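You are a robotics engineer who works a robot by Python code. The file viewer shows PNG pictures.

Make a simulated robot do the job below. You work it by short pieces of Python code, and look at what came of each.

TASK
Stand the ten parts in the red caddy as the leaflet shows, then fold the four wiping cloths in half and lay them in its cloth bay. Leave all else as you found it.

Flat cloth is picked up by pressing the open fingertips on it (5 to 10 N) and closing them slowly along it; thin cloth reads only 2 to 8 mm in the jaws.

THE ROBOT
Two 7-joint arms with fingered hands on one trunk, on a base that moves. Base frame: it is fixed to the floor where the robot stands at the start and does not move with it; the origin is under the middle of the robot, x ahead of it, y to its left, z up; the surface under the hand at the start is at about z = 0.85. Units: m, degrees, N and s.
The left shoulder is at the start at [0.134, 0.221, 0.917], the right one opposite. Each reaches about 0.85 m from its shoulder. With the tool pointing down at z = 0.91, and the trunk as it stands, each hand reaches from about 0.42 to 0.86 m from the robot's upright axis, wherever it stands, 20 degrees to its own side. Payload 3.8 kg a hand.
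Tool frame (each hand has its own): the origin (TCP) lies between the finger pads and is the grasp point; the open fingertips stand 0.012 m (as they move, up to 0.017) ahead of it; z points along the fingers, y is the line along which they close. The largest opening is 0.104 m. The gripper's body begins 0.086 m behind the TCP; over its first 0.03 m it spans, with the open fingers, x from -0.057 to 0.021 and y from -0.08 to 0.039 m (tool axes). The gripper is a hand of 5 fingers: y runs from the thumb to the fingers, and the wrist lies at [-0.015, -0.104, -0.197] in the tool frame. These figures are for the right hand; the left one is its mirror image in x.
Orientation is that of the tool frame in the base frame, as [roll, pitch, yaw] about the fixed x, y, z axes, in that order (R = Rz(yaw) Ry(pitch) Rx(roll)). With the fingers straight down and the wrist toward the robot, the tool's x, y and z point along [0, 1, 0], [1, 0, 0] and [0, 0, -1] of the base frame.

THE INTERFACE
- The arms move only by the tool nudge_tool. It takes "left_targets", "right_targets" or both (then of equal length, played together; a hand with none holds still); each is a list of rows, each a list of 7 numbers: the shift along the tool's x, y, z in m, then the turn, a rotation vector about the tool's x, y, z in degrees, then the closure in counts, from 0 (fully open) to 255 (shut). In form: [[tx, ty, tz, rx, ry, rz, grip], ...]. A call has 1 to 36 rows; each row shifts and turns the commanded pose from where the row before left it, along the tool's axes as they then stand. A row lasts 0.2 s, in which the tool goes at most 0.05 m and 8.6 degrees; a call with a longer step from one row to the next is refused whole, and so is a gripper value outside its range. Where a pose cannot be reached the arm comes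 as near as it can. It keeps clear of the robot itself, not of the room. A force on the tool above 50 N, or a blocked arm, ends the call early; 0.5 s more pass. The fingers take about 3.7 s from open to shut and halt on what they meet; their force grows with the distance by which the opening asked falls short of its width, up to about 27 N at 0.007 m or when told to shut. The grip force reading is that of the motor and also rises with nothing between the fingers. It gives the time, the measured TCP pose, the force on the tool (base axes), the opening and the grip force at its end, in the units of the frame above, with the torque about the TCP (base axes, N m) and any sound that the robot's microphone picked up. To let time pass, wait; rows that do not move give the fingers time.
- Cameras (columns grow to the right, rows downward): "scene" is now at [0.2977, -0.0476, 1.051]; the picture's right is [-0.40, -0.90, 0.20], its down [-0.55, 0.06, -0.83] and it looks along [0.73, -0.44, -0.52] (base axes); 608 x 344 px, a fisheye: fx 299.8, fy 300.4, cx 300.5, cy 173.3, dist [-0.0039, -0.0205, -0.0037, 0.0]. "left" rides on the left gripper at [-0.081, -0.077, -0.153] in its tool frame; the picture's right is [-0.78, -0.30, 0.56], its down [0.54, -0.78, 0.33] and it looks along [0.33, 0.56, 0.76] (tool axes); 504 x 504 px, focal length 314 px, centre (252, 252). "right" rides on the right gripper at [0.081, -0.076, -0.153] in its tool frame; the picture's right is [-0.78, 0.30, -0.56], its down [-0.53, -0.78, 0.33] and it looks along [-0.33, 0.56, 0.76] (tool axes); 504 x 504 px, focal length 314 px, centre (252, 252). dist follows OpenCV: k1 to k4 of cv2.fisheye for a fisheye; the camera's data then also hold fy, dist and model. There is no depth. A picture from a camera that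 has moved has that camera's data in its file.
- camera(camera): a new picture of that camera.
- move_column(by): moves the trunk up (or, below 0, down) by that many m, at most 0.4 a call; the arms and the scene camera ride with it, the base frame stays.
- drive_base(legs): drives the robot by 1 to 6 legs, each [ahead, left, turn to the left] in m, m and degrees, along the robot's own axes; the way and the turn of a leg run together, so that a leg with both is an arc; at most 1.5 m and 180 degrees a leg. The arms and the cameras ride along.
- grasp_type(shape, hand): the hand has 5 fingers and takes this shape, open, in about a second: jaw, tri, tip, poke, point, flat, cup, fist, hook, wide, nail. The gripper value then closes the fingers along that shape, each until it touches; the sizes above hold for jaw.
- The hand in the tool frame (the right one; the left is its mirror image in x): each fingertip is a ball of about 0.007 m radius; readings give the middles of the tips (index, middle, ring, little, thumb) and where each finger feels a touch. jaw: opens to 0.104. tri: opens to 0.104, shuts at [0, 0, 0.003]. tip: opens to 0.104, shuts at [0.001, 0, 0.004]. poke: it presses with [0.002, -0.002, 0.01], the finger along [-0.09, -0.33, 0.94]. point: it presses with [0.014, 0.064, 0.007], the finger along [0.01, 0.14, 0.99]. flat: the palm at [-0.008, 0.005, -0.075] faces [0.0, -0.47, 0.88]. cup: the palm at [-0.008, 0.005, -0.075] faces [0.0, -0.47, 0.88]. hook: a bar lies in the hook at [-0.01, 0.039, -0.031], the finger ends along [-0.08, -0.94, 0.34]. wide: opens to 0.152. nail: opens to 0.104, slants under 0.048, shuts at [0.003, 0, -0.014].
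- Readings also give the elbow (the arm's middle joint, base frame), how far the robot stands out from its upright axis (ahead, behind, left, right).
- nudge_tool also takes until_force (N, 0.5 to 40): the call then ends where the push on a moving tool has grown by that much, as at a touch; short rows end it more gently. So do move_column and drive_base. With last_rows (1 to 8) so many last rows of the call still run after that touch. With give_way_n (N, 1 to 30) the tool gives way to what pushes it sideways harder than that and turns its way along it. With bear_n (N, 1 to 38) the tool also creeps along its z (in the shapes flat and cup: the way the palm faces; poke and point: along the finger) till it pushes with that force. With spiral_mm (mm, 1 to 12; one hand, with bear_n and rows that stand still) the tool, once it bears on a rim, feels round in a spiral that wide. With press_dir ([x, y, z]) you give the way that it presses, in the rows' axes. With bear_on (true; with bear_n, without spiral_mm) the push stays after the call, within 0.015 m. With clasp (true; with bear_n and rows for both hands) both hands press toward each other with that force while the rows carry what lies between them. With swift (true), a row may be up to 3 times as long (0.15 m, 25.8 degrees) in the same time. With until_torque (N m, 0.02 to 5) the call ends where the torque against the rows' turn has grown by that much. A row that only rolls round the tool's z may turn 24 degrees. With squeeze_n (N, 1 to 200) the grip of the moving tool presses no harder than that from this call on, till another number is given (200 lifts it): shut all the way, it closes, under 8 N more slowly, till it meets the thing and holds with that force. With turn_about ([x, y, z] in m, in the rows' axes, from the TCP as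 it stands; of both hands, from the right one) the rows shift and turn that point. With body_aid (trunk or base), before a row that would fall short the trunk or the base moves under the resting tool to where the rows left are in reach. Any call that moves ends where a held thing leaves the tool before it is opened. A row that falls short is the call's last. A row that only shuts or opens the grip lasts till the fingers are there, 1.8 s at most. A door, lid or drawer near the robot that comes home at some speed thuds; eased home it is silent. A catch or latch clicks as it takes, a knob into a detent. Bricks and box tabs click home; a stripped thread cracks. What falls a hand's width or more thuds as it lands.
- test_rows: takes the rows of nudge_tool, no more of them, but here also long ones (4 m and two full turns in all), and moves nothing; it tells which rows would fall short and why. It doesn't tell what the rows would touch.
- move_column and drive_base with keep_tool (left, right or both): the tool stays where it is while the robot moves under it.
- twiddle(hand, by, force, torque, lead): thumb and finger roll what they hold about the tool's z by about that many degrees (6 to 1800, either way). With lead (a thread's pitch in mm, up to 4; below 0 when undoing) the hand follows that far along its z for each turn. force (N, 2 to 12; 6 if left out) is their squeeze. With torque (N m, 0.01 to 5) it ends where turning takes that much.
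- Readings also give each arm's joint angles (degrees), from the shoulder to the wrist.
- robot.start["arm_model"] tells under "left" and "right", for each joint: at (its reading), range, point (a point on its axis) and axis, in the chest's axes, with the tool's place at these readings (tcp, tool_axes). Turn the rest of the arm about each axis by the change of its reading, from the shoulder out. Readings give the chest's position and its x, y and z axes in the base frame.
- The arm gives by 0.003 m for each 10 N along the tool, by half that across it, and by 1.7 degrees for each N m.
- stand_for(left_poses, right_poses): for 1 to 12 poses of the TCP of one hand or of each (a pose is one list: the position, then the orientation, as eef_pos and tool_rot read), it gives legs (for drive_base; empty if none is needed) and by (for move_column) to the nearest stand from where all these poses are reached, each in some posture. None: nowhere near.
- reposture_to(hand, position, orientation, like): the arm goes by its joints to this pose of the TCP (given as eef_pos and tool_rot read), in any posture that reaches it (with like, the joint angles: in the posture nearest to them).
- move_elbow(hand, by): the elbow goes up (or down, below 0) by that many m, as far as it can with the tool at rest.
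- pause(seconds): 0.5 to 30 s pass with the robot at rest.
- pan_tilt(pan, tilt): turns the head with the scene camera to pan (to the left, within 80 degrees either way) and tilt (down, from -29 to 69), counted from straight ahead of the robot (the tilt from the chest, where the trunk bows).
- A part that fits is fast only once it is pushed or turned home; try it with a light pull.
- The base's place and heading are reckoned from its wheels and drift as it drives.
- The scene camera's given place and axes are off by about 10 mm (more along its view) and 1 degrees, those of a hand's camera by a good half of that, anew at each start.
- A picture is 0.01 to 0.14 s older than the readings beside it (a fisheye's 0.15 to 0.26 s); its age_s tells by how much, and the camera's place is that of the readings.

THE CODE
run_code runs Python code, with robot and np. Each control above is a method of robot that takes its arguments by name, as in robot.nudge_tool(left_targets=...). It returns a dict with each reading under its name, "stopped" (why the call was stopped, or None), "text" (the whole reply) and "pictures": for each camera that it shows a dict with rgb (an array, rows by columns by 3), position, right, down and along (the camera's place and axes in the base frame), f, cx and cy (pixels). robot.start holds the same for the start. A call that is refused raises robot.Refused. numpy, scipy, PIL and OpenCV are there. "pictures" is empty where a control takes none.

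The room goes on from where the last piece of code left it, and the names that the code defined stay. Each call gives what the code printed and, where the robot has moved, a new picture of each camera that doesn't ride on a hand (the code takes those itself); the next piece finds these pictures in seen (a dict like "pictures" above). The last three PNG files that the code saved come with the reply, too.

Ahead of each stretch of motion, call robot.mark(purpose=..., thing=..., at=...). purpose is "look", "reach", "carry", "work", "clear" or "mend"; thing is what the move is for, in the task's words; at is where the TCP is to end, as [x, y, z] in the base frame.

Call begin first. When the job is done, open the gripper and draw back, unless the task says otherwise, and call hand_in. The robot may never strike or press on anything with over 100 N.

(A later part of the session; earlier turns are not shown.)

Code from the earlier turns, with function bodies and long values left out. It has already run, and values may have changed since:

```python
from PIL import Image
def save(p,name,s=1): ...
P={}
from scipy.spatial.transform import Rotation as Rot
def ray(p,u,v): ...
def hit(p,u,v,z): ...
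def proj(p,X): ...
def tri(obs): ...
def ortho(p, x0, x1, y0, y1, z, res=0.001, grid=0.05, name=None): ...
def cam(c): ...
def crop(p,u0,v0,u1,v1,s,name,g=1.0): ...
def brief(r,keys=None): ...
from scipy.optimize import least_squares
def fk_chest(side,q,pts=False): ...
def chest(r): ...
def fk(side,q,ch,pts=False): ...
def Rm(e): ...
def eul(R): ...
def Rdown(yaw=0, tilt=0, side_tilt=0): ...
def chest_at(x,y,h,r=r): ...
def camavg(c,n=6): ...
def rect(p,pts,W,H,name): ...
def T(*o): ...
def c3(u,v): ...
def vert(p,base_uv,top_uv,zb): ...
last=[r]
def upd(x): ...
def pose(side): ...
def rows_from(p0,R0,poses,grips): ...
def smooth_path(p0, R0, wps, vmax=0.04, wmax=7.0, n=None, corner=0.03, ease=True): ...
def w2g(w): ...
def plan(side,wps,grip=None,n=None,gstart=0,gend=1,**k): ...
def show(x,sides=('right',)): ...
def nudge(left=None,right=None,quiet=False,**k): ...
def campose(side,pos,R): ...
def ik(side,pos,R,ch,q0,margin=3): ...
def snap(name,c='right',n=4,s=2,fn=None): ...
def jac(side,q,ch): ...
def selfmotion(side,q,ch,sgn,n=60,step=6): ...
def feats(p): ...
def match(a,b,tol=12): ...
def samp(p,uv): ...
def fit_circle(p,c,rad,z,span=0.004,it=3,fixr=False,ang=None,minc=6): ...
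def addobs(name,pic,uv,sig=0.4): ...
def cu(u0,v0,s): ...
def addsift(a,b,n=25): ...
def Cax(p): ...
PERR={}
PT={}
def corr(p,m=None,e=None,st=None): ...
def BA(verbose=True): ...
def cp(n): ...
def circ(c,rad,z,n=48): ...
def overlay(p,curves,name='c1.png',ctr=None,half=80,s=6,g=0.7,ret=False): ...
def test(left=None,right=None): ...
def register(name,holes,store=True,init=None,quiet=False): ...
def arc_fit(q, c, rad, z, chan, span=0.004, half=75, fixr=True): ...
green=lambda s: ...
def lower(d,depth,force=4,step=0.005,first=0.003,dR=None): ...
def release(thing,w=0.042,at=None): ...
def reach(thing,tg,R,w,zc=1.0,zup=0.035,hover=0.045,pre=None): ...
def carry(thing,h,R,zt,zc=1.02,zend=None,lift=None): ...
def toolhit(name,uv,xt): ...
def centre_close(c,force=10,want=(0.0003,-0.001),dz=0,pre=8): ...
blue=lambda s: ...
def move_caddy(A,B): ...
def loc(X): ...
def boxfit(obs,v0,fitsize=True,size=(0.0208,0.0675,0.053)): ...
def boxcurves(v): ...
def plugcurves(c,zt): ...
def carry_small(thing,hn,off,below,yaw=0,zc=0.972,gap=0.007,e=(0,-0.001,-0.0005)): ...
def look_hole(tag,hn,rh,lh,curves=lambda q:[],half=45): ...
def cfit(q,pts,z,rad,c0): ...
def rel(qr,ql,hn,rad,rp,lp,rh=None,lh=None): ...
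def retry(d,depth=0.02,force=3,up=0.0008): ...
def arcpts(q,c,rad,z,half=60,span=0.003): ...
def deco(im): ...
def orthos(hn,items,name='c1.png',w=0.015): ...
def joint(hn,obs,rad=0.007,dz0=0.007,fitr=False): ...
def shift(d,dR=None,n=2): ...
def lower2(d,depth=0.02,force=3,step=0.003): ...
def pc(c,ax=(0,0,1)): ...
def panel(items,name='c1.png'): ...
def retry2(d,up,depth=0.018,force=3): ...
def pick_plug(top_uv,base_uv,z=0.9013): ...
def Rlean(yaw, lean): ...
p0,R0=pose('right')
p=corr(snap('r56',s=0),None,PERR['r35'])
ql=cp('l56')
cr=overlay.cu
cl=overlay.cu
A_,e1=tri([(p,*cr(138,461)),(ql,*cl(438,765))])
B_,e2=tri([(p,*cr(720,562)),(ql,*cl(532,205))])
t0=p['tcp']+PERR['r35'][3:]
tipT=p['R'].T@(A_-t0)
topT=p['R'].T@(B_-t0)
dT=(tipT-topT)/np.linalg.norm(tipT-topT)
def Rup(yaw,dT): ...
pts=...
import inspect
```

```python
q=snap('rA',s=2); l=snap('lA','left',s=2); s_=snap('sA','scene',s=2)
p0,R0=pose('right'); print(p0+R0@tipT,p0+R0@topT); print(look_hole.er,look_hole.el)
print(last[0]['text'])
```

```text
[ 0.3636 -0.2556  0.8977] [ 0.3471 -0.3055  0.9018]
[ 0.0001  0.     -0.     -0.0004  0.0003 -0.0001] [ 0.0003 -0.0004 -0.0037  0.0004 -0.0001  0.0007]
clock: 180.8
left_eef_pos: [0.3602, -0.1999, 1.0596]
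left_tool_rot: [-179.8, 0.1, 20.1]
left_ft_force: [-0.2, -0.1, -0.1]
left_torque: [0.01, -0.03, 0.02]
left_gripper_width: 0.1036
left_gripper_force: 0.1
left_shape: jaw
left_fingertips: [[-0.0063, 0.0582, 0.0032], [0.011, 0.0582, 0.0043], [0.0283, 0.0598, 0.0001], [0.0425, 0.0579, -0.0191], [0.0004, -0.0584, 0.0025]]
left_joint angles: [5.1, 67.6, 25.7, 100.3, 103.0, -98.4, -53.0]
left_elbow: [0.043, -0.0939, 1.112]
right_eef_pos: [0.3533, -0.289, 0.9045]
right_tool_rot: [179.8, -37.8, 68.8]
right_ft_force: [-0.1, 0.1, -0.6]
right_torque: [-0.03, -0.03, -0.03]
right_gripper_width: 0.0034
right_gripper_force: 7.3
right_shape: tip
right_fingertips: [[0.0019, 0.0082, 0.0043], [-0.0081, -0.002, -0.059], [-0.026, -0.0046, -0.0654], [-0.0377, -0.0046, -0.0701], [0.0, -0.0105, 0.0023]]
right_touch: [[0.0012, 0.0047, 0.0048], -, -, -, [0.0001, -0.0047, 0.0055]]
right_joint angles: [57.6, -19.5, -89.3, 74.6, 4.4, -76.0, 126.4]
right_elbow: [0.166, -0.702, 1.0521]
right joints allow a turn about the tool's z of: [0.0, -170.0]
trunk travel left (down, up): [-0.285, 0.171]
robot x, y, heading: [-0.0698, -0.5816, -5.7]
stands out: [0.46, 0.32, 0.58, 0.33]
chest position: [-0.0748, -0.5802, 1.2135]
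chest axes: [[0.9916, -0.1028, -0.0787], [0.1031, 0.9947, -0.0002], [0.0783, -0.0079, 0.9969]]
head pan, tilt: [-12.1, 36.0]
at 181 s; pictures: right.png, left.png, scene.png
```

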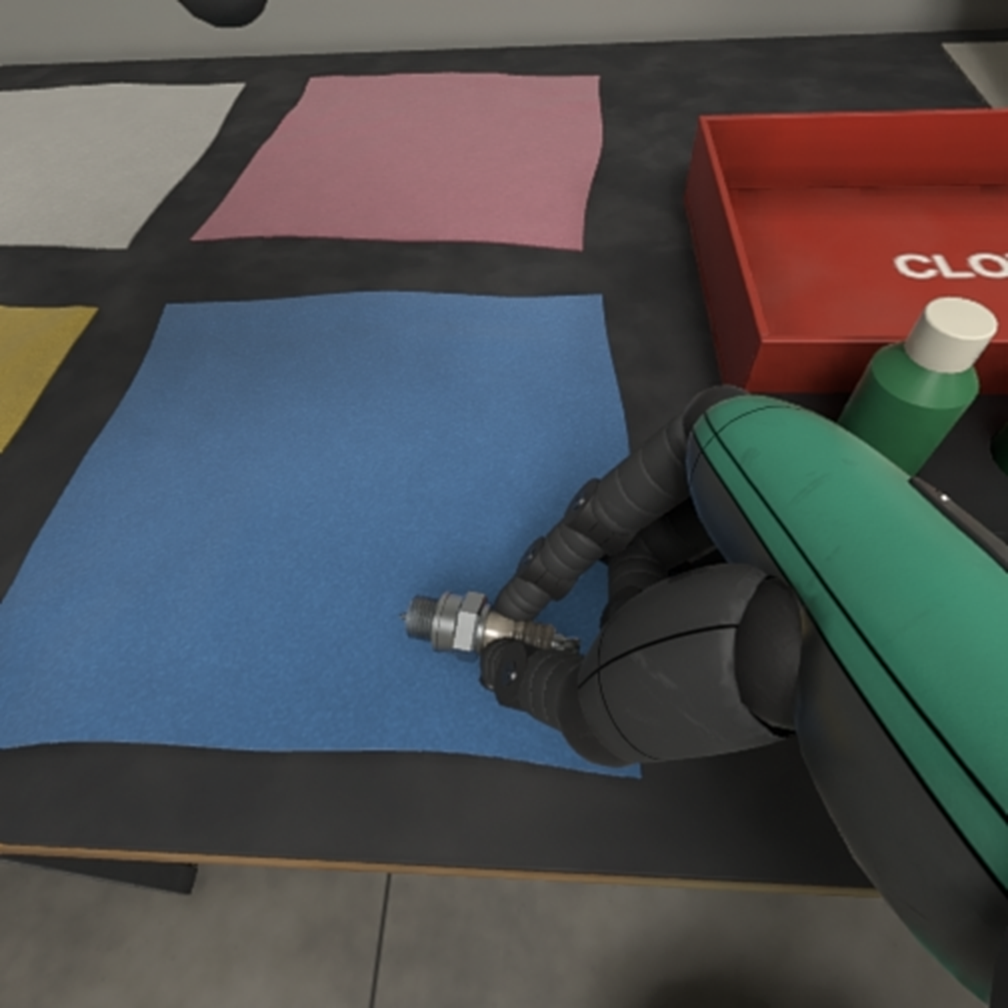

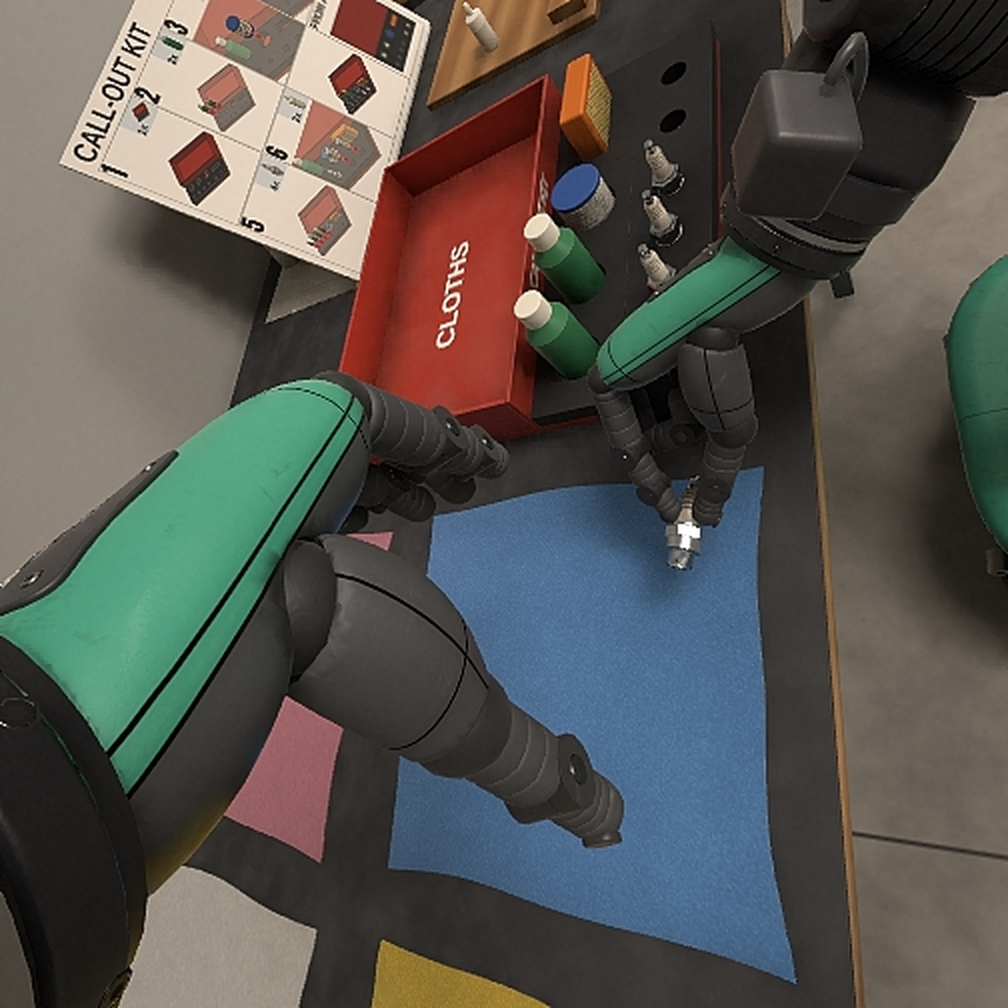

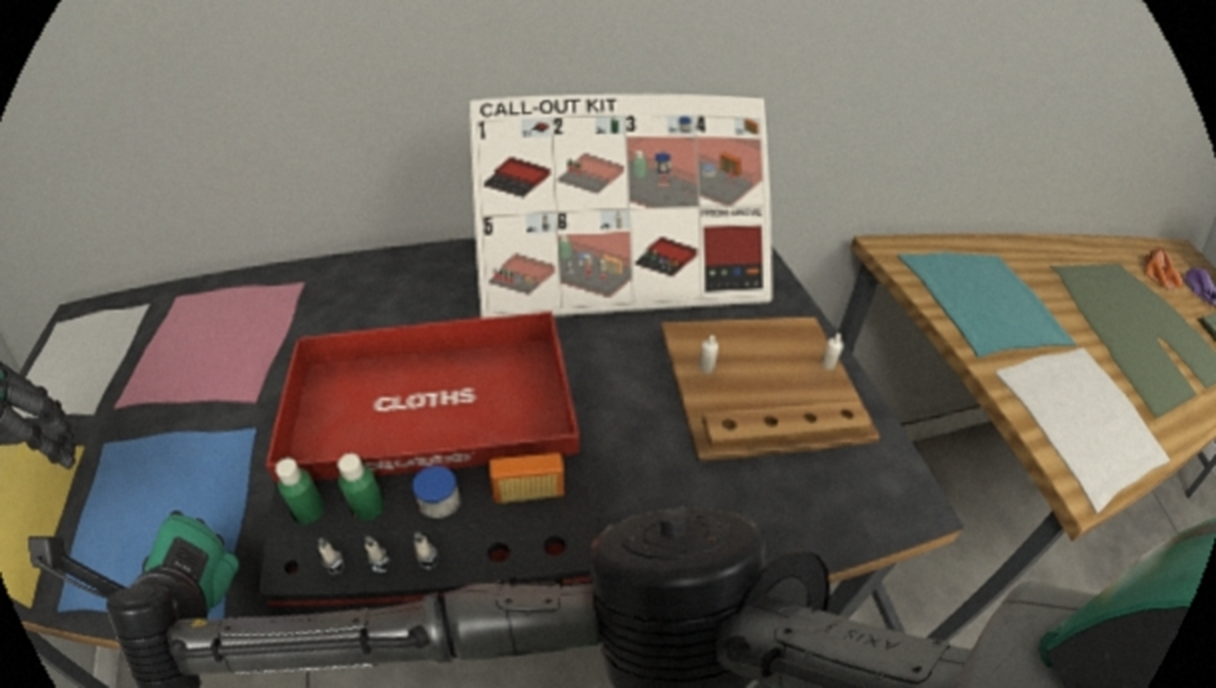

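```python
R=Rup(80,dT); print(eul(R),R@dT)
tg=PT['s1']+[0,0,0.006]-R@tipT; print(tg)
p0,R0=pose('right')
from scipy.spatial.transform import Slerp
sl=Slerp([0,1],Rot.from_matrix([R0,R])); Rs=lambda t: sl(t).as_matrix()
wps=[(np.array([0.345,-0.32,0.945]),Rs(0.15)),(np.array([0.345,-0.385,0.965]),Rs(0.7)),(tg+[0,0,0.035],R),(tg,R)]
ps=smooth_path(p0,R0,wps,corner=0.015)
kp={'cam':[0.081,-0.076,-0.153],'tip':tipT,'idxK':[0.005,0.06,-0.07],'idxP':[0.005,0.04,-0.025],'thumbK':[0.015,-0.05,-0.05],'litK':[-0.05,0.05,-0.08],'wrist':[-0.015,-0.104,-0.197]}
pl,Rl=pose('left'); lt=np.array(last[0]['left_fingertips'])@Rl.T+pl
for p,Rr in ps[::2]+ps[-1:]:
    X={k:p+Rr@np.array(v) for k,v in kp.items()}
    dl=min(np.linalg.norm(lt-x,axis=1).min() for x in X.values())
    def dcyl(c,top,r): return min(np.hypot(max(np.linalg.norm(x[:2]-c[:2])-r,0),max(x[2]-top,0)) for x in X.values())
    print(p.round(3),'cam',X['cam'].round(3),'tip',X['tip'].round(3),'dleft %.3f'%dl,'db1 %.3f'%dcyl(PT['b1'],0.945,0.016),'ds2 %.3f'%dcyl(PT['s2'],0.922,0.008))
rows=plan('right',wps,corner=0.015); print(len(rows)); test(right=rows)
```

```text
[175.5767  47.7383 166.6151] [-0.  0. -1.]
[ 0.3561 -0.4167  0.9182]
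[ 0.353 -0.29   0.906] cam [ 0.27  -0.289  1.076] tip [ 0.363 -0.257  0.899] dleft 0.111 db1 0.059 ds2 0.069
[ 0.351 -0.298  0.916] cam [ 0.262 -0.293  1.083] tip [ 0.359 -0.265  0.908] dleft 0.121 db1 0.055 ds2 0.071
[ 0.347 -0.314  0.938] cam [ 0.246 -0.301  1.097] tip [ 0.352 -0.281  0.926] dleft 0.109 db1 0.064 ds2 0.086
[ 0.345 -0.329  0.948] cam [ 0.228 -0.308  1.095] tip [ 0.347 -0.298  0.932] dleft 0.099 db1 0.081 ds2 0.107
[ 0.345 -0.342  0.952] cam [ 0.212 -0.317  1.084] tip [ 0.345 -0.313  0.931] dleft 0.091 db1 0.097 ds2 0.125
[ 0.345 -0.355  0.956] cam [ 0.197 -0.332  1.071] tip [ 0.343 -0.33   0.931] dleft 0.085 db1 0.108 ds2 0.127
[ 0.345 -0.367  0.96 ] cam [ 0.184 -0.351  1.058] tip [ 0.342 -0.347  0.931] dleft 0.082 db1 0.107 ds2 0.110
[ 0.345 -0.38   0.964] cam [ 0.174 -0.374  1.045] tip [ 0.342 -0.365  0.932] dleft 0.085 db1 0.095 ds2 0.092
[ 0.347 -0.392  0.962] cam [ 0.17  -0.4    1.028] tip [ 0.346 -0.382  0.928] dleft 0.092 db1 0.081 ds2 0.074
[ 0.351 -0.403  0.958] cam [ 0.171 -0.428  1.01 ] tip [ 0.352 -0.399  0.923] dleft 0.104 db1 0.067 ds2 0.057
[ 0.355 -0.414  0.954] cam [ 0.175 -0.456  0.996] tip [ 0.358 -0.414  0.919] dleft 0.116 db1 0.056 ds2 0.042
[ 0.356 -0.417  0.932] cam [ 0.177 -0.464  0.971] tip [ 0.36  -0.418  0.897] dleft 0.121 db1 0.053 ds2 0.038
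[ 0.356 -0.417  0.918] cam [ 0.177 -0.464  0.957] tip [ 0.36  -0.418  0.883] dleft 0.125 db1 0.053 ds2 0.038
[ 0.356 -0.417  0.918] cam [ 0.177 -0.464  0.957] tip [ 0.36  -0.418  0.883] dleft 0.125 db1 0.053 ds2 0.038
25
TEST: every row is in reach
at 181 s; pictures: scene
```

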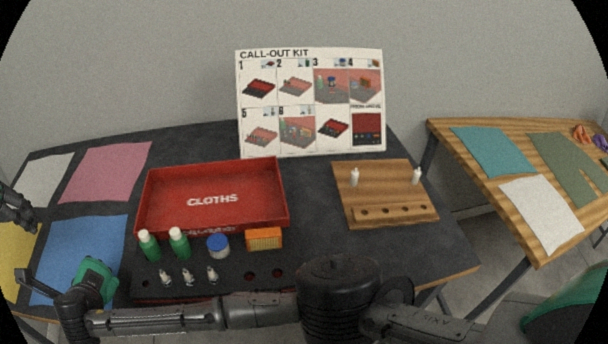

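```python
tg=PT['s1']+[0,0,0.0075]-R@tipT
wps=[(np.array([0.345,-0.32,0.945]),Rs(0.15)),(np.array([0.345,-0.385,0.962]),Rs(0.7)),(tg+[0,0,0.03],R),(tg,R)]
rows=plan('right',wps,corner=0.015)
robot.mark(purpose='carry',thing='spark plug',at=(tg-[0,0,0.016]).tolist())
x=nudge(right=rows)
q=snap('rB',s=2); l=snap('lB','left',s=2)
p0,R0=pose('right'); print(p0+R0@tipT,R0@dT)
```

```text
t 186.2 stopped: None
right [0.3555, -0.4173, 0.9198] [175.1, 47.9, 166.2] F [-0.5, -0.1, -0.6] T [-0.03, -0.09, -0.07] w 0.0045 gf 6.8 q [81.5, 3.4, -106.2, 105.0, 10.1, -60.5, 28.9]
  right_touch : [[0.0014, 0.004, 0.0051], None, None, None, [0.0001, -0.005, 0.0043]]
  right joints allow a turn about the tool's z of : [90.0, -100.0]
[ 0.3595 -0.4186  0.8844] [ 0.0041  0.0048 -1.    ]
at 186 s; pictures: scene, right.png, left.png
```

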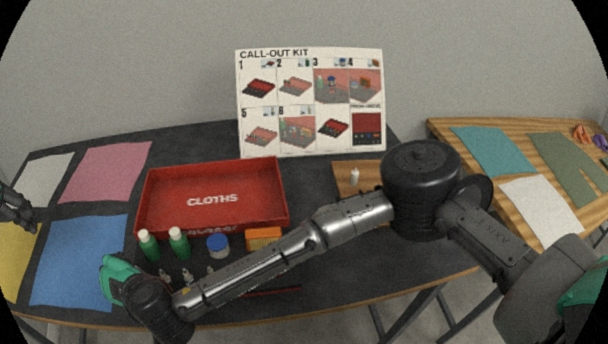

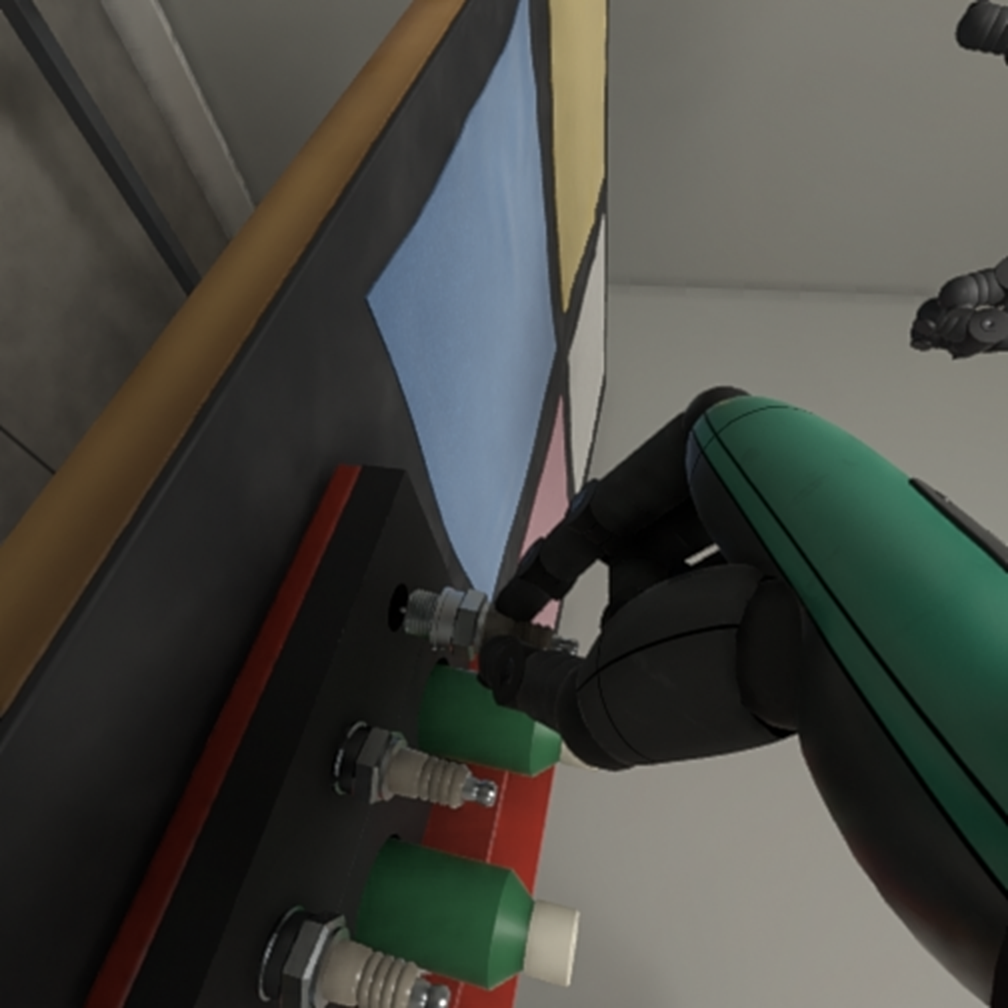

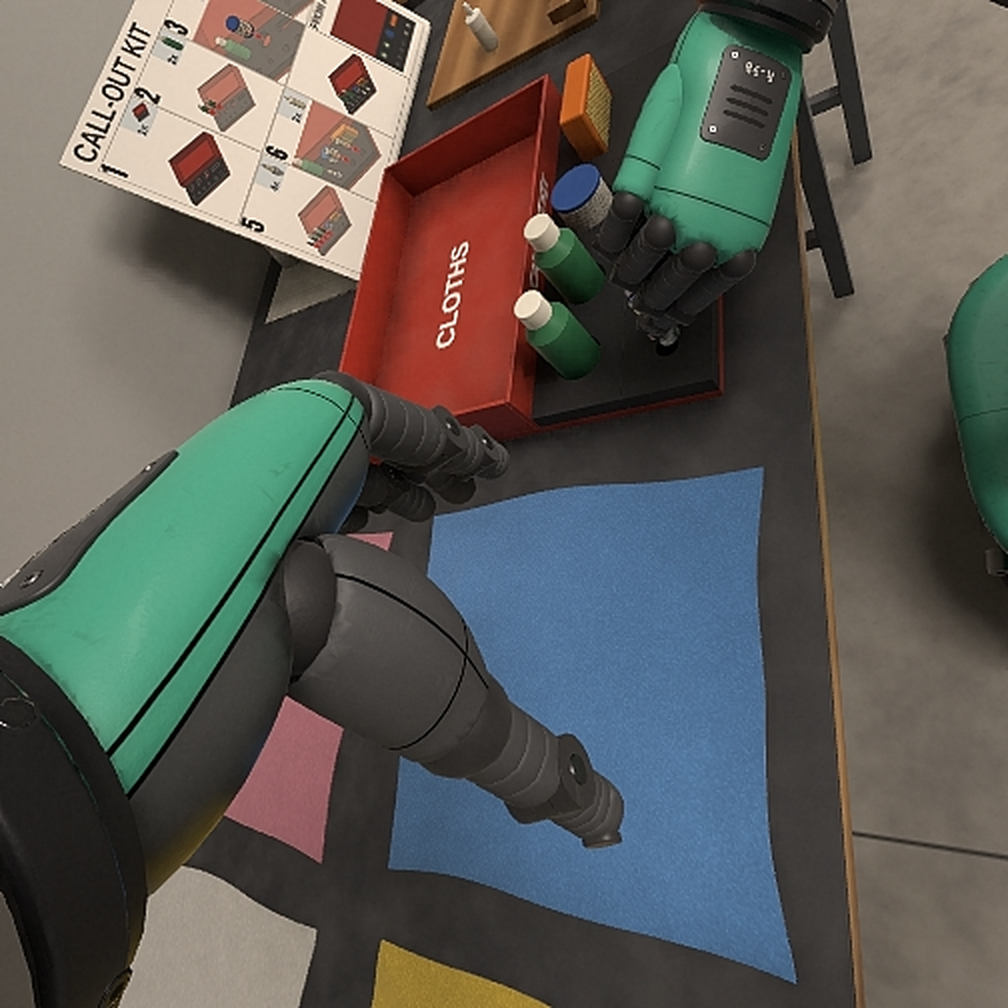

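```python
snap('rB',n=10,s=0); snap('lB','left',n=10,s=0)
ql=register('lB',['f1','f2','s1'],store=False,init=look_hole.el) if False else None
PERR['lB']=look_hole.el.copy(); ql=cp('lB'); qr=cp('rB')
p0,R0=pose('right'); t=p0+R0@tipT
cs=[circ(PT['s1'],0.0075,PT['s1'][2]),circ(t,0.007,t[2]),np.array([t,p0+R0@topT])]
overlay(qr,cs,'c1.png',ctr=proj(qr,PT['s1']+[0,0,0.028]),half=56,s=9,g=0.5); cr=overlay.cu
overlay(ql,cs,'c2.png',ctr=proj(ql,PT['s1']+[0,0,0.012]),half=20,s=24,g=0.5); cl=overlay.cu
overlay(qr,[],'c3.png',ctr=proj(qr,PT['s1']+[0,0,0.012]),half=28,s=18,g=0.5); cr3=overlay.cu
```

```text
crop 180 256 9
crop 309 147 24
crop 183 280 18
at 186 s; pictures: c1.png, c2.png, c3.png
```

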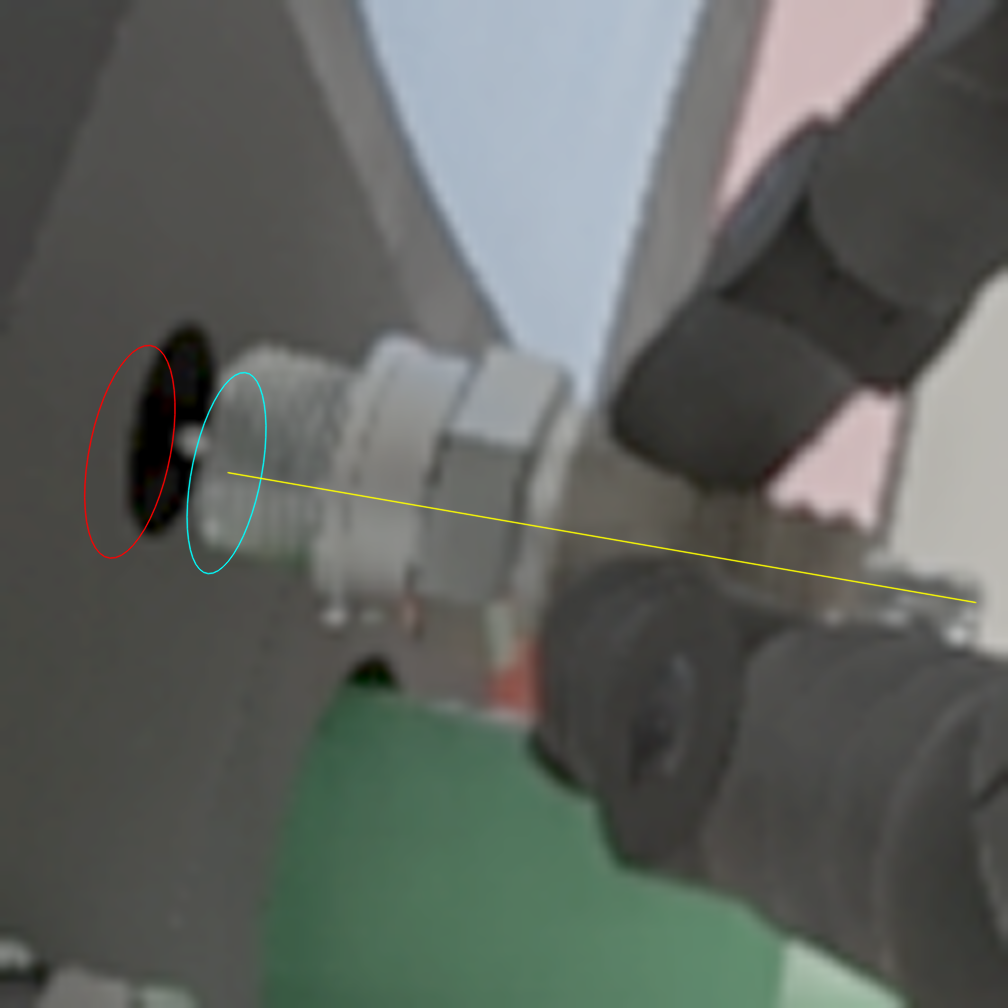

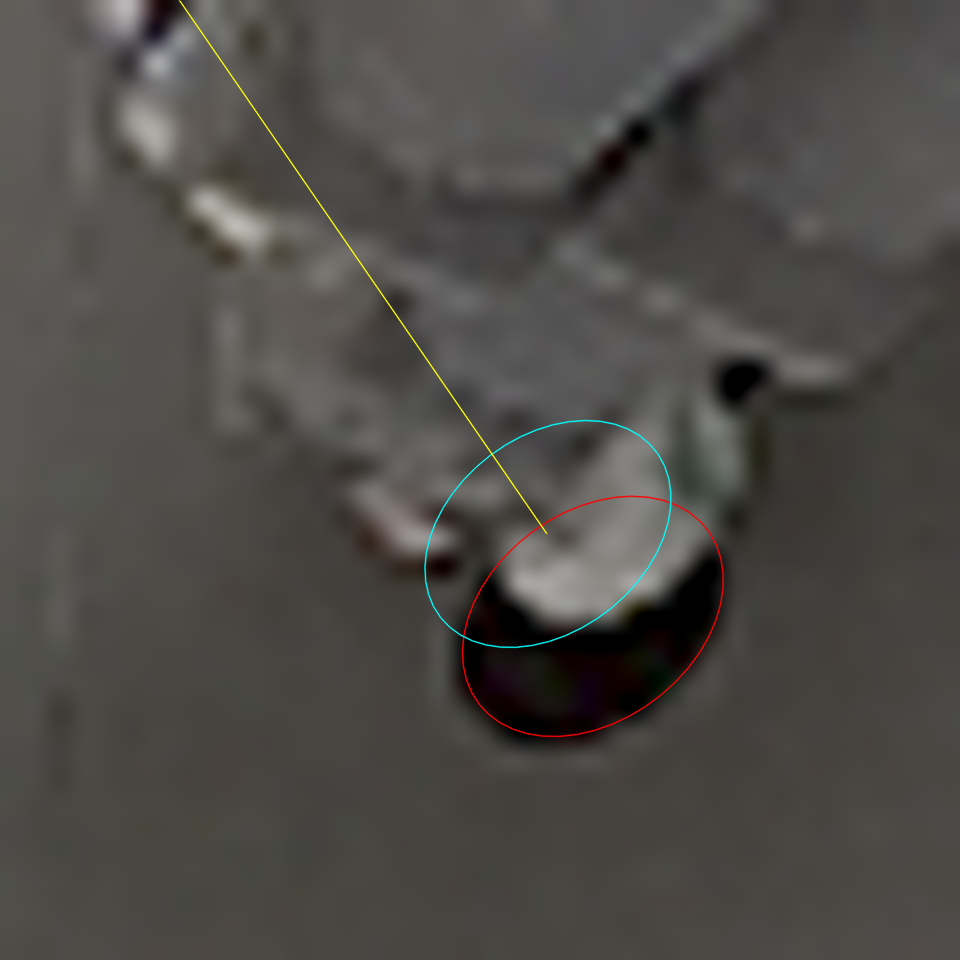

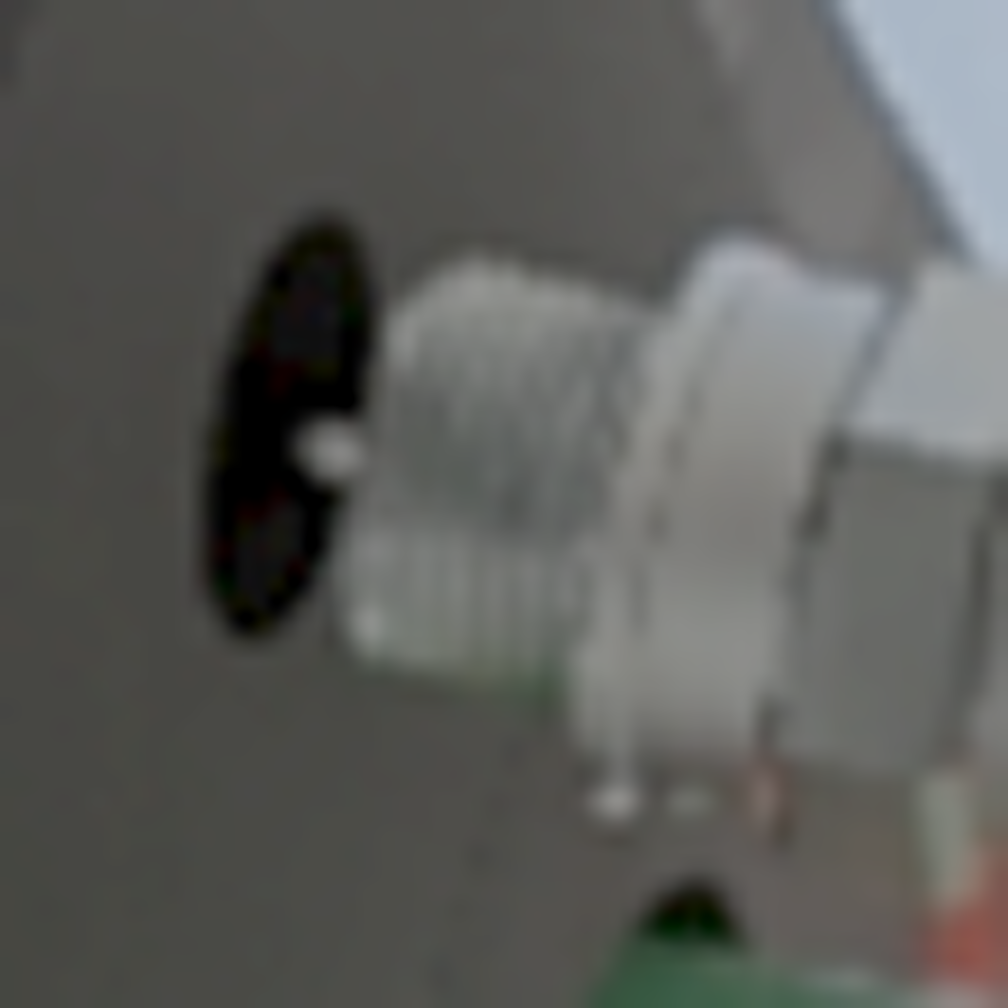

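```python
def reg_pts(name,obs,e0=None,sr=0.25,st=0.0025):
    p=P[name]; e0=np.zeros(6) if e0 is None else e0
    def f(e):
        q=corr(p,None,e); return np.r_[np.concatenate([(proj(q,X)-uv)/s for X,uv,s in obs]),(e-e0)[:3]/np.radians(sr),(e-e0)[3:]/st]
    s=least_squares(f,e0,x_scale=1e-3); PERR[name]=s.x; print(name,np.degrees(s.x[:3]).round(2),(s.x[3:]*1000).round(1),np.abs(s.fun).max().round(2)); return cp(name)
qr=reg_pts('rB',[(PT['s1'],np.array(cr3(288,425)),0.1)])
ql=reg_pts('lB',[(PT['s1'],np.array(cl(591,624)),0.1)],look_hole.el,0.1,0.0005)
X,res=tri([(qr,*cr3(422,458)),(ql,*cl(613,511))]); print((X-PT['s1'])*1000,res)
def plugc(t,d):
    a=np.cross(d,[1,0,0]); a/=np.linalg.norm(a); b=np.cross(d,a); A=np.linspace(0,2*np.pi,40)[:,None]
    ring=lambda h,r: t-d*h+r*(np.cos(A)*a+np.sin(A)*b)
    return [ring(0,0.007),ring(0.0085,0.010),ring(0.022,0.009),ring(0.0525,0.0028),np.array([t+d*0.003,t-d*0.053])]
top=tri([(qr,*cr(975,608)),(qr,*cr(975,608))]) if False else None
d0=np.array([0,0.045,-1.]); d0/=np.linalg.norm(d0)
cs=[circ(PT['s1'],0.0075,PT['s1'][2])]+plugc(X,d0)
overlay(qr,cs,'c1.png',ctr=proj(qr,PT['s1']+[0,0,0.028]),half=56,s=9,g=0.5); cr=overlay.cu
overlay(ql,cs,'c2.png',ctr=proj(ql,PT['s1']+[0,0,0.025]),half=27,s=18,g=0.5); cl2=overlay.cu
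overlay(ql,[],'c3.png',ctr=proj(ql,PT['s1']+[0,0,0.025]),half=27,s=18,g=0.6)
```

```text
rB [-0.02  0.   -0.  ] [-0.4 -2.1 -2.3] 0.91
lB [-0.02 -0.01 -0.22] [ 0.3 -0.3  0.8] 0.41
[-4.0152 -1.3872  6.7485] [array([0., 0.]), array([-0.,  0.])]
crop 184 254 9
crop 298 135 18
crop 298 135 18
at 186 s; pictures: c1.png, c2.png, c3.png
```

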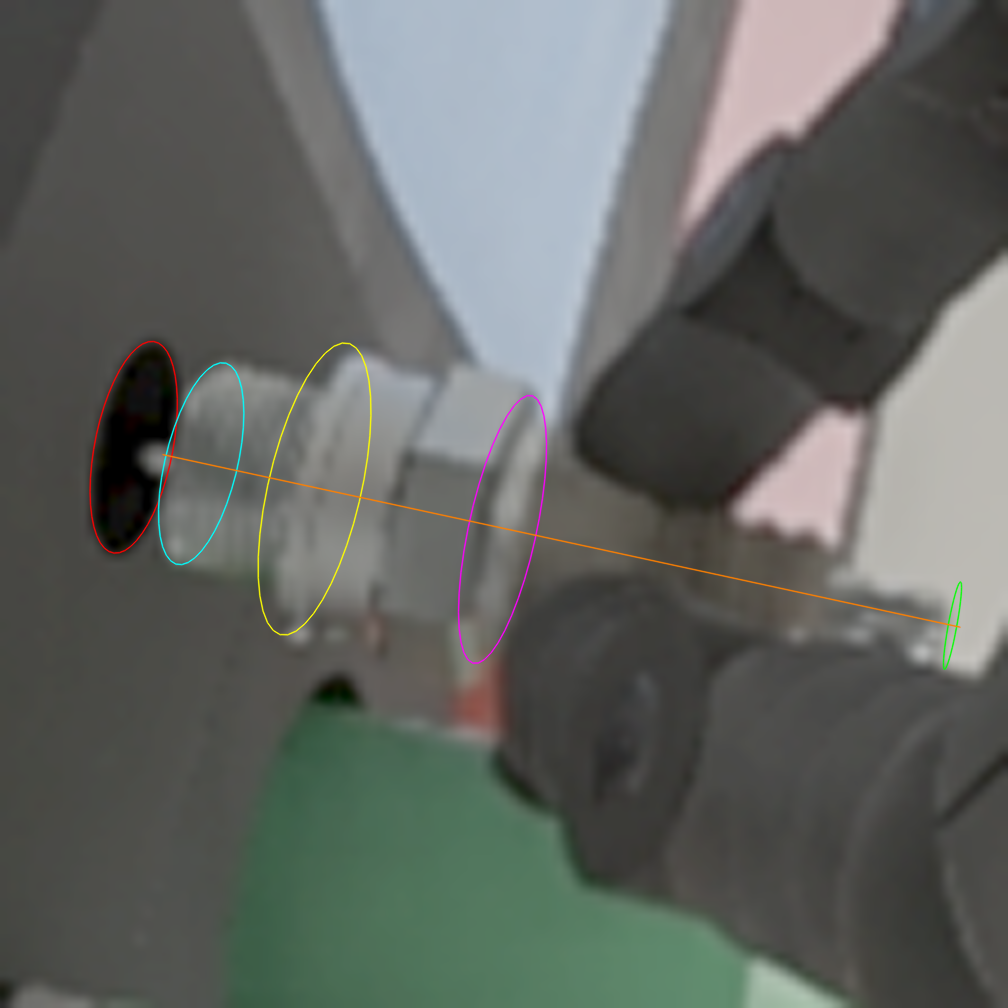

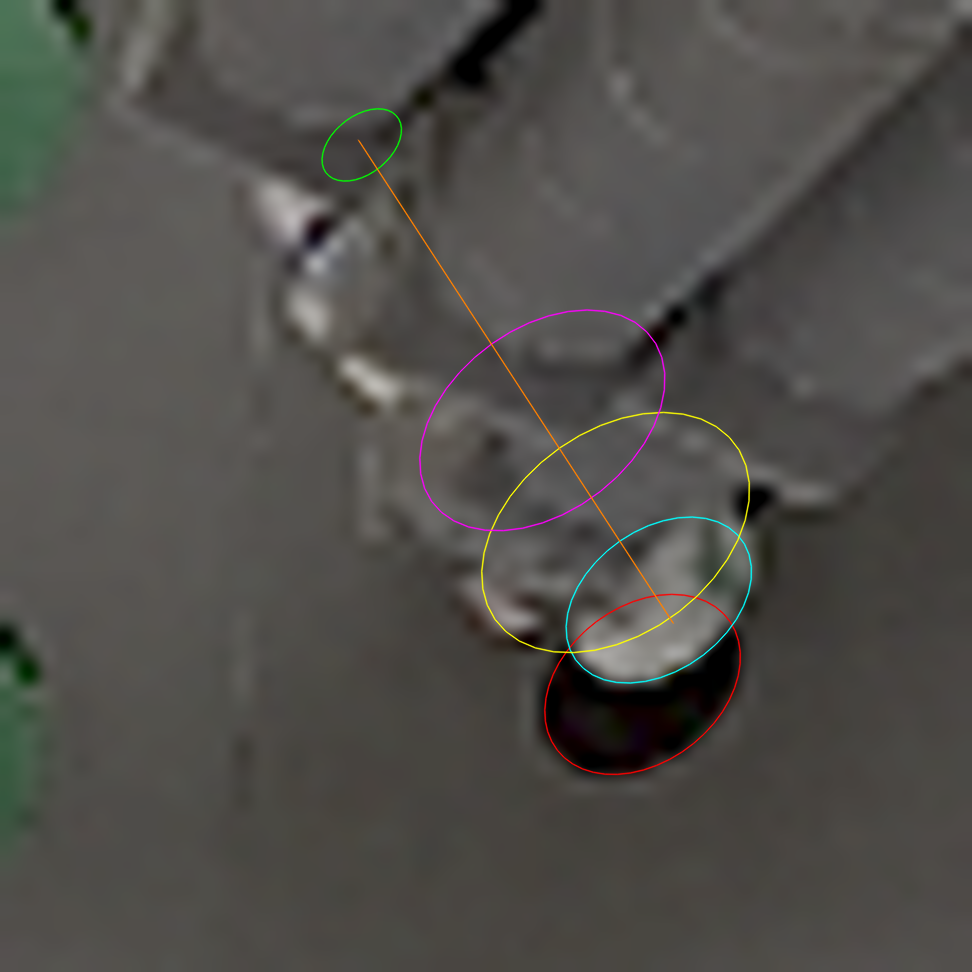

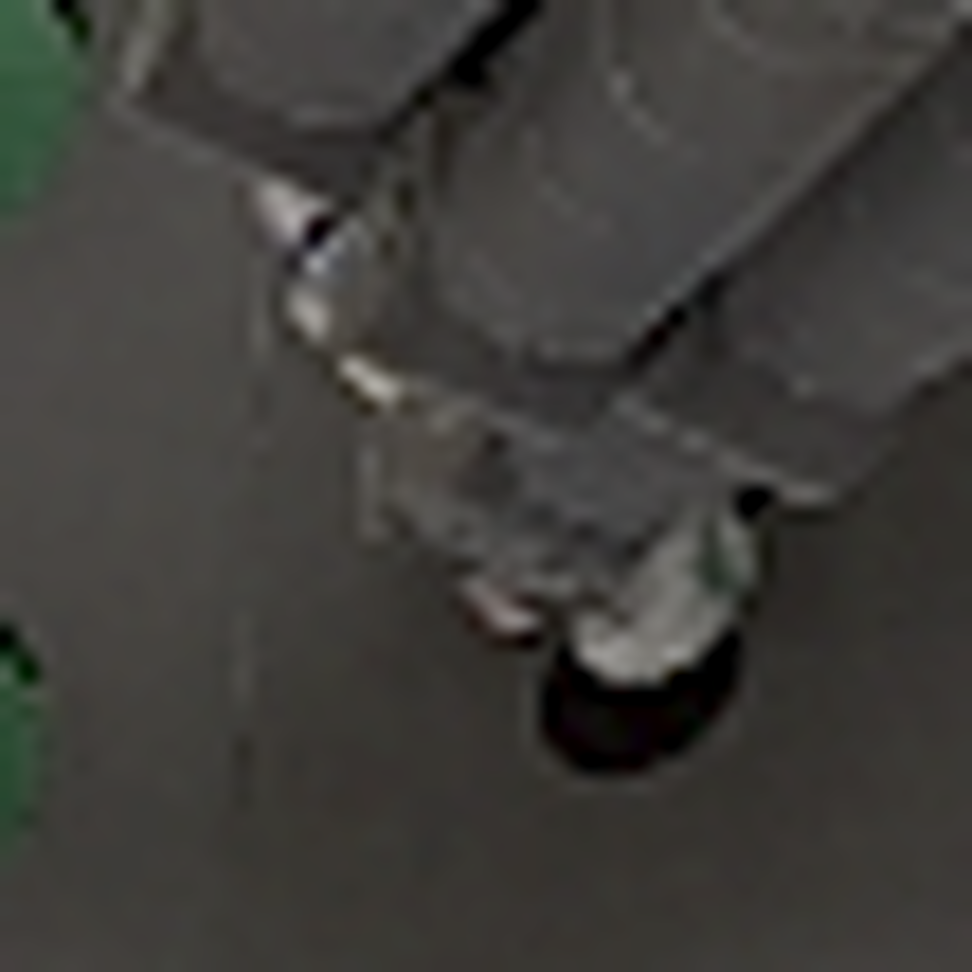

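```python
for uv in [(315,225),(285,205),(325,260)]:
    T,res=tri([(qr,*cr(945,625)),(ql,*cl2(*uv))]); print(uv,((T-X)*1000).round(1),res)
# pinch point via registered right pose
e=PERR['rB']; pin=p0+R0@np.array([0.0008,-0.0005,0.0047])+e[3:]; print('pinch',((pin-X)*1000).round(1))
ims=[]
for tx in (0.06,0.12,0.18):
    d0=np.array([-tx,0.035,-1.]); d0/=np.linalg.norm(d0)
    def plugc(t,d):
        a=np.cross(d,[1,0,0]); a/=np.linalg.norm(a); b=np.cross(d,a); A=np.linspace(0,2*np.pi,40)[:,None]
        ring=lambda h,r: t-d*h+r*(np.cos(A)*a+np.sin(A)*b)
        return [ring(0,0.0068),ring(0.0095,0.0098),ring(0.021,0.009),ring(0.0335,0.0052),ring(0.052,0.0026)]
    ims.append(np.vstack([overlay(ql,plugc(X,d0),ctr=proj(ql,PT['s1']+[0,0,0.025]),half=24,s=11,g=0.6,ret=True),overlay(qr,plugc(X,d0),ctr=proj(qr,PT['s1']+[0,0,0.032]),half=44,s=6,g=0.5,ret=True)]))
Image.fromarray(np.hstack(ims)).save('c1.png')
```

```text
(315, 225) [ 4.9 -0.5 50.8] [array([-1.1, -1.5]), array([-0.5, -0.7])]
(285, 205) [ 6.  -1.  51.5] [array([0.1, 0. ]), array([0., 0.])]
(325, 260) [ 5.3  0.4 49.9] [array([-2.2, -3.1]), array([-1. , -1.5])]
pinch [ 2.  -0.7 30.2]
crop 301 138 11
crop 202 267 6
crop 301 138 11
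crop 202 267 6
crop 301 138 11
crop 202 267 6
at 186 s; pictures: c1.png
```

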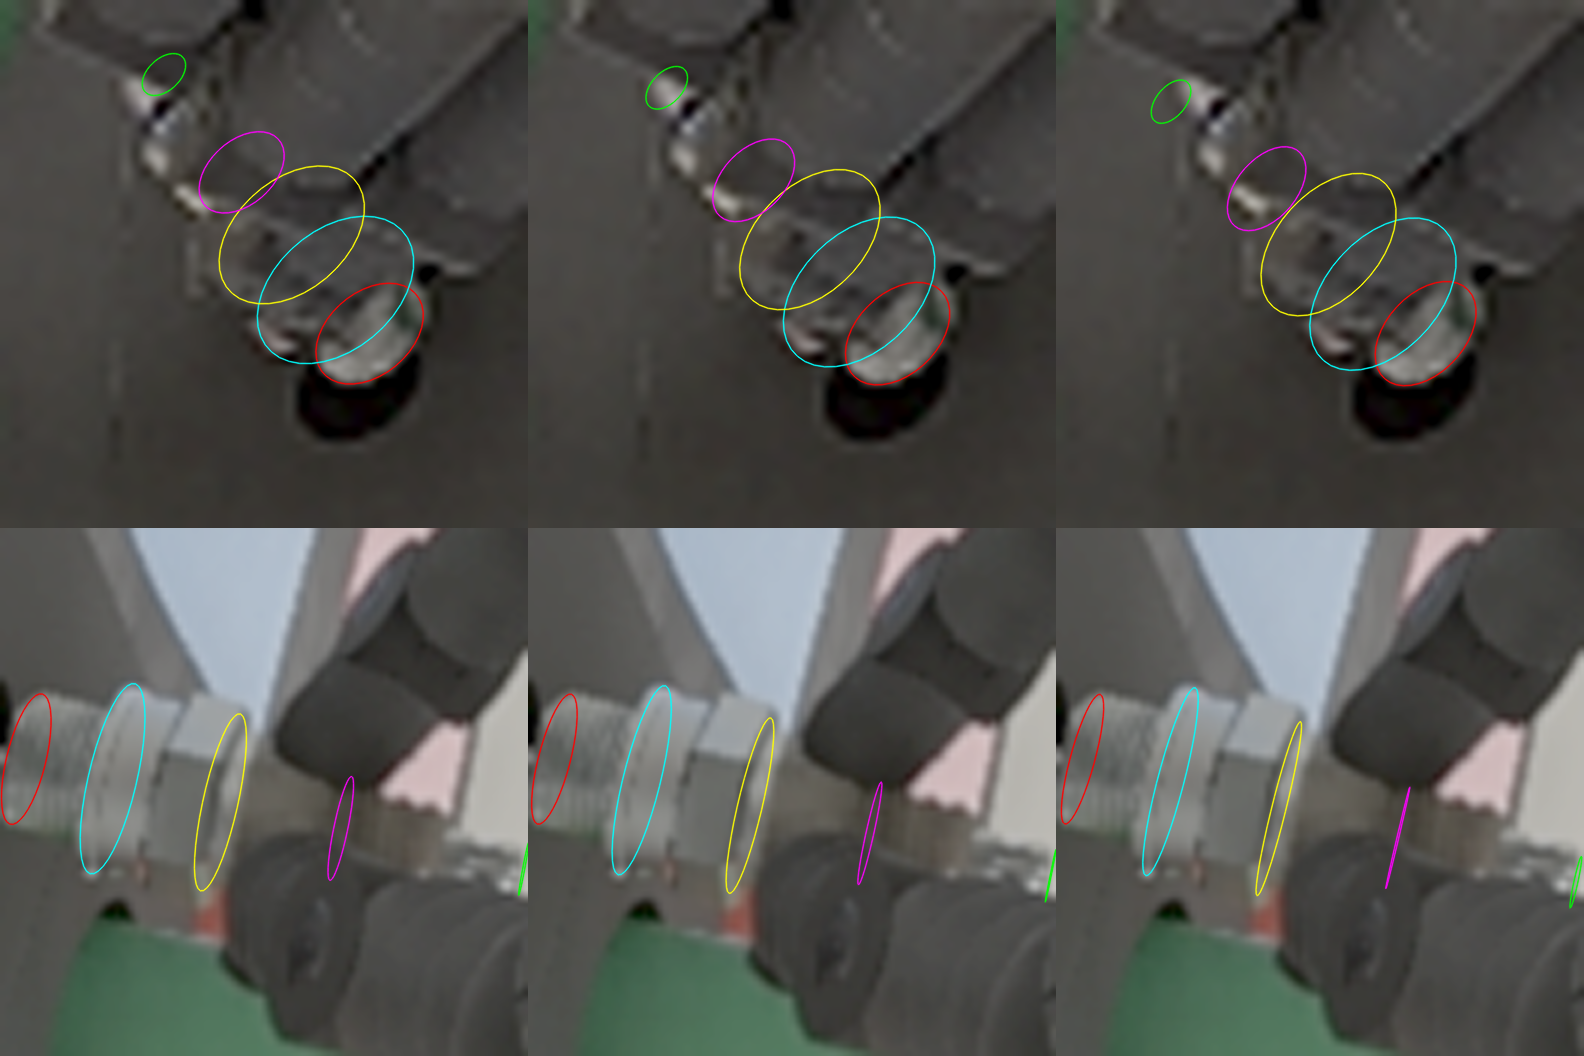

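```python
d0=np.array([-6.0,1.0,-51.5]); d0/=np.linalg.norm(d0)
a=np.cross(d0,[0,0,-1]); dR=Rot.from_rotvec(a/np.linalg.norm(a)*np.arcsin(np.linalg.norm(a))).as_matrix()
p0,R0=pose('right')
pin=p0+R0@np.array([0.0008,-0.0005,0.0047]); tip_told=pin+d0*0.0305
tipT=R0.T@(tip_told-p0); dT=R0.T@d0; print(tipT,dT)
mv=PT['s1']+[0,0,0.0042]-X; R1=dR@R0; p1=tip_told+mv-R1@tipT; print(mv,p1-p0,eul(R1))
rows=plan('right',[(p1,R1)],n=4)
if test(right=rows):
    x=nudge(right=rows)
    snap('rC',n=10,s=0); snap('lC','left',n=10,s=0); PERR['rC']=PERR['rB'].copy(); PERR['lC']=PERR['lB'].copy(); qr=cp('rC'); ql=cp('lC')
    cs=[circ(PT['s1'],0.0075,PT['s1'][2])]+plugc(PT['s1']+[0,0,0.0042],np.array([0,0,-1.]))
    overlay(qr,cs,'c1.png',ctr=proj(qr,PT['s1']+[0,0,0.028]),half=56,s=9,g=0.5); cr=overlay.cu
    overlay(ql,cs,'c2.png',ctr=proj(ql,PT['s1']+[0,0,0.025]),half=27,s=18,g=0.5); cl=overlay.cu
    overlay(qr,[],'c3.png',ctr=proj(qr,PT['s1']+[0,0,0.012]),half=28,s=18,g=0.5); cr3=overlay.cu
```

```text
[ 0.0257 -0.0023  0.0223] [ 0.8153 -0.0583  0.5761]
[ 0.004   0.0014 -0.0025] [ 0.0001  0.002  -0.0027] [174.2222  54.6138 165.5142]
TEST: every row is in reach
t 187.3 stopped: None
right [0.3552, -0.4157, 0.9162] [174.9, 54.4, 165.9] F [-0.3, -0.2, -0.8] T [-0.01, -0.1, -0.04] w 0.0045 gf 6.7 q [80.1, 1.5, -108.9, 104.4, 2.4, -64.2, 29.9]
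  right_touch : [[0.001, 0.0047, 0.0052], None, None, None, [0.0001, -0.0054, 0.0037]]
  right joints allow a turn about the tool's z of : [90.0, -100.0]
crop 188 257 9
crop 298 135 18
crop 191 279 18
at 187 s; pictures: scene, c1.png, c2.png, c3.png
```

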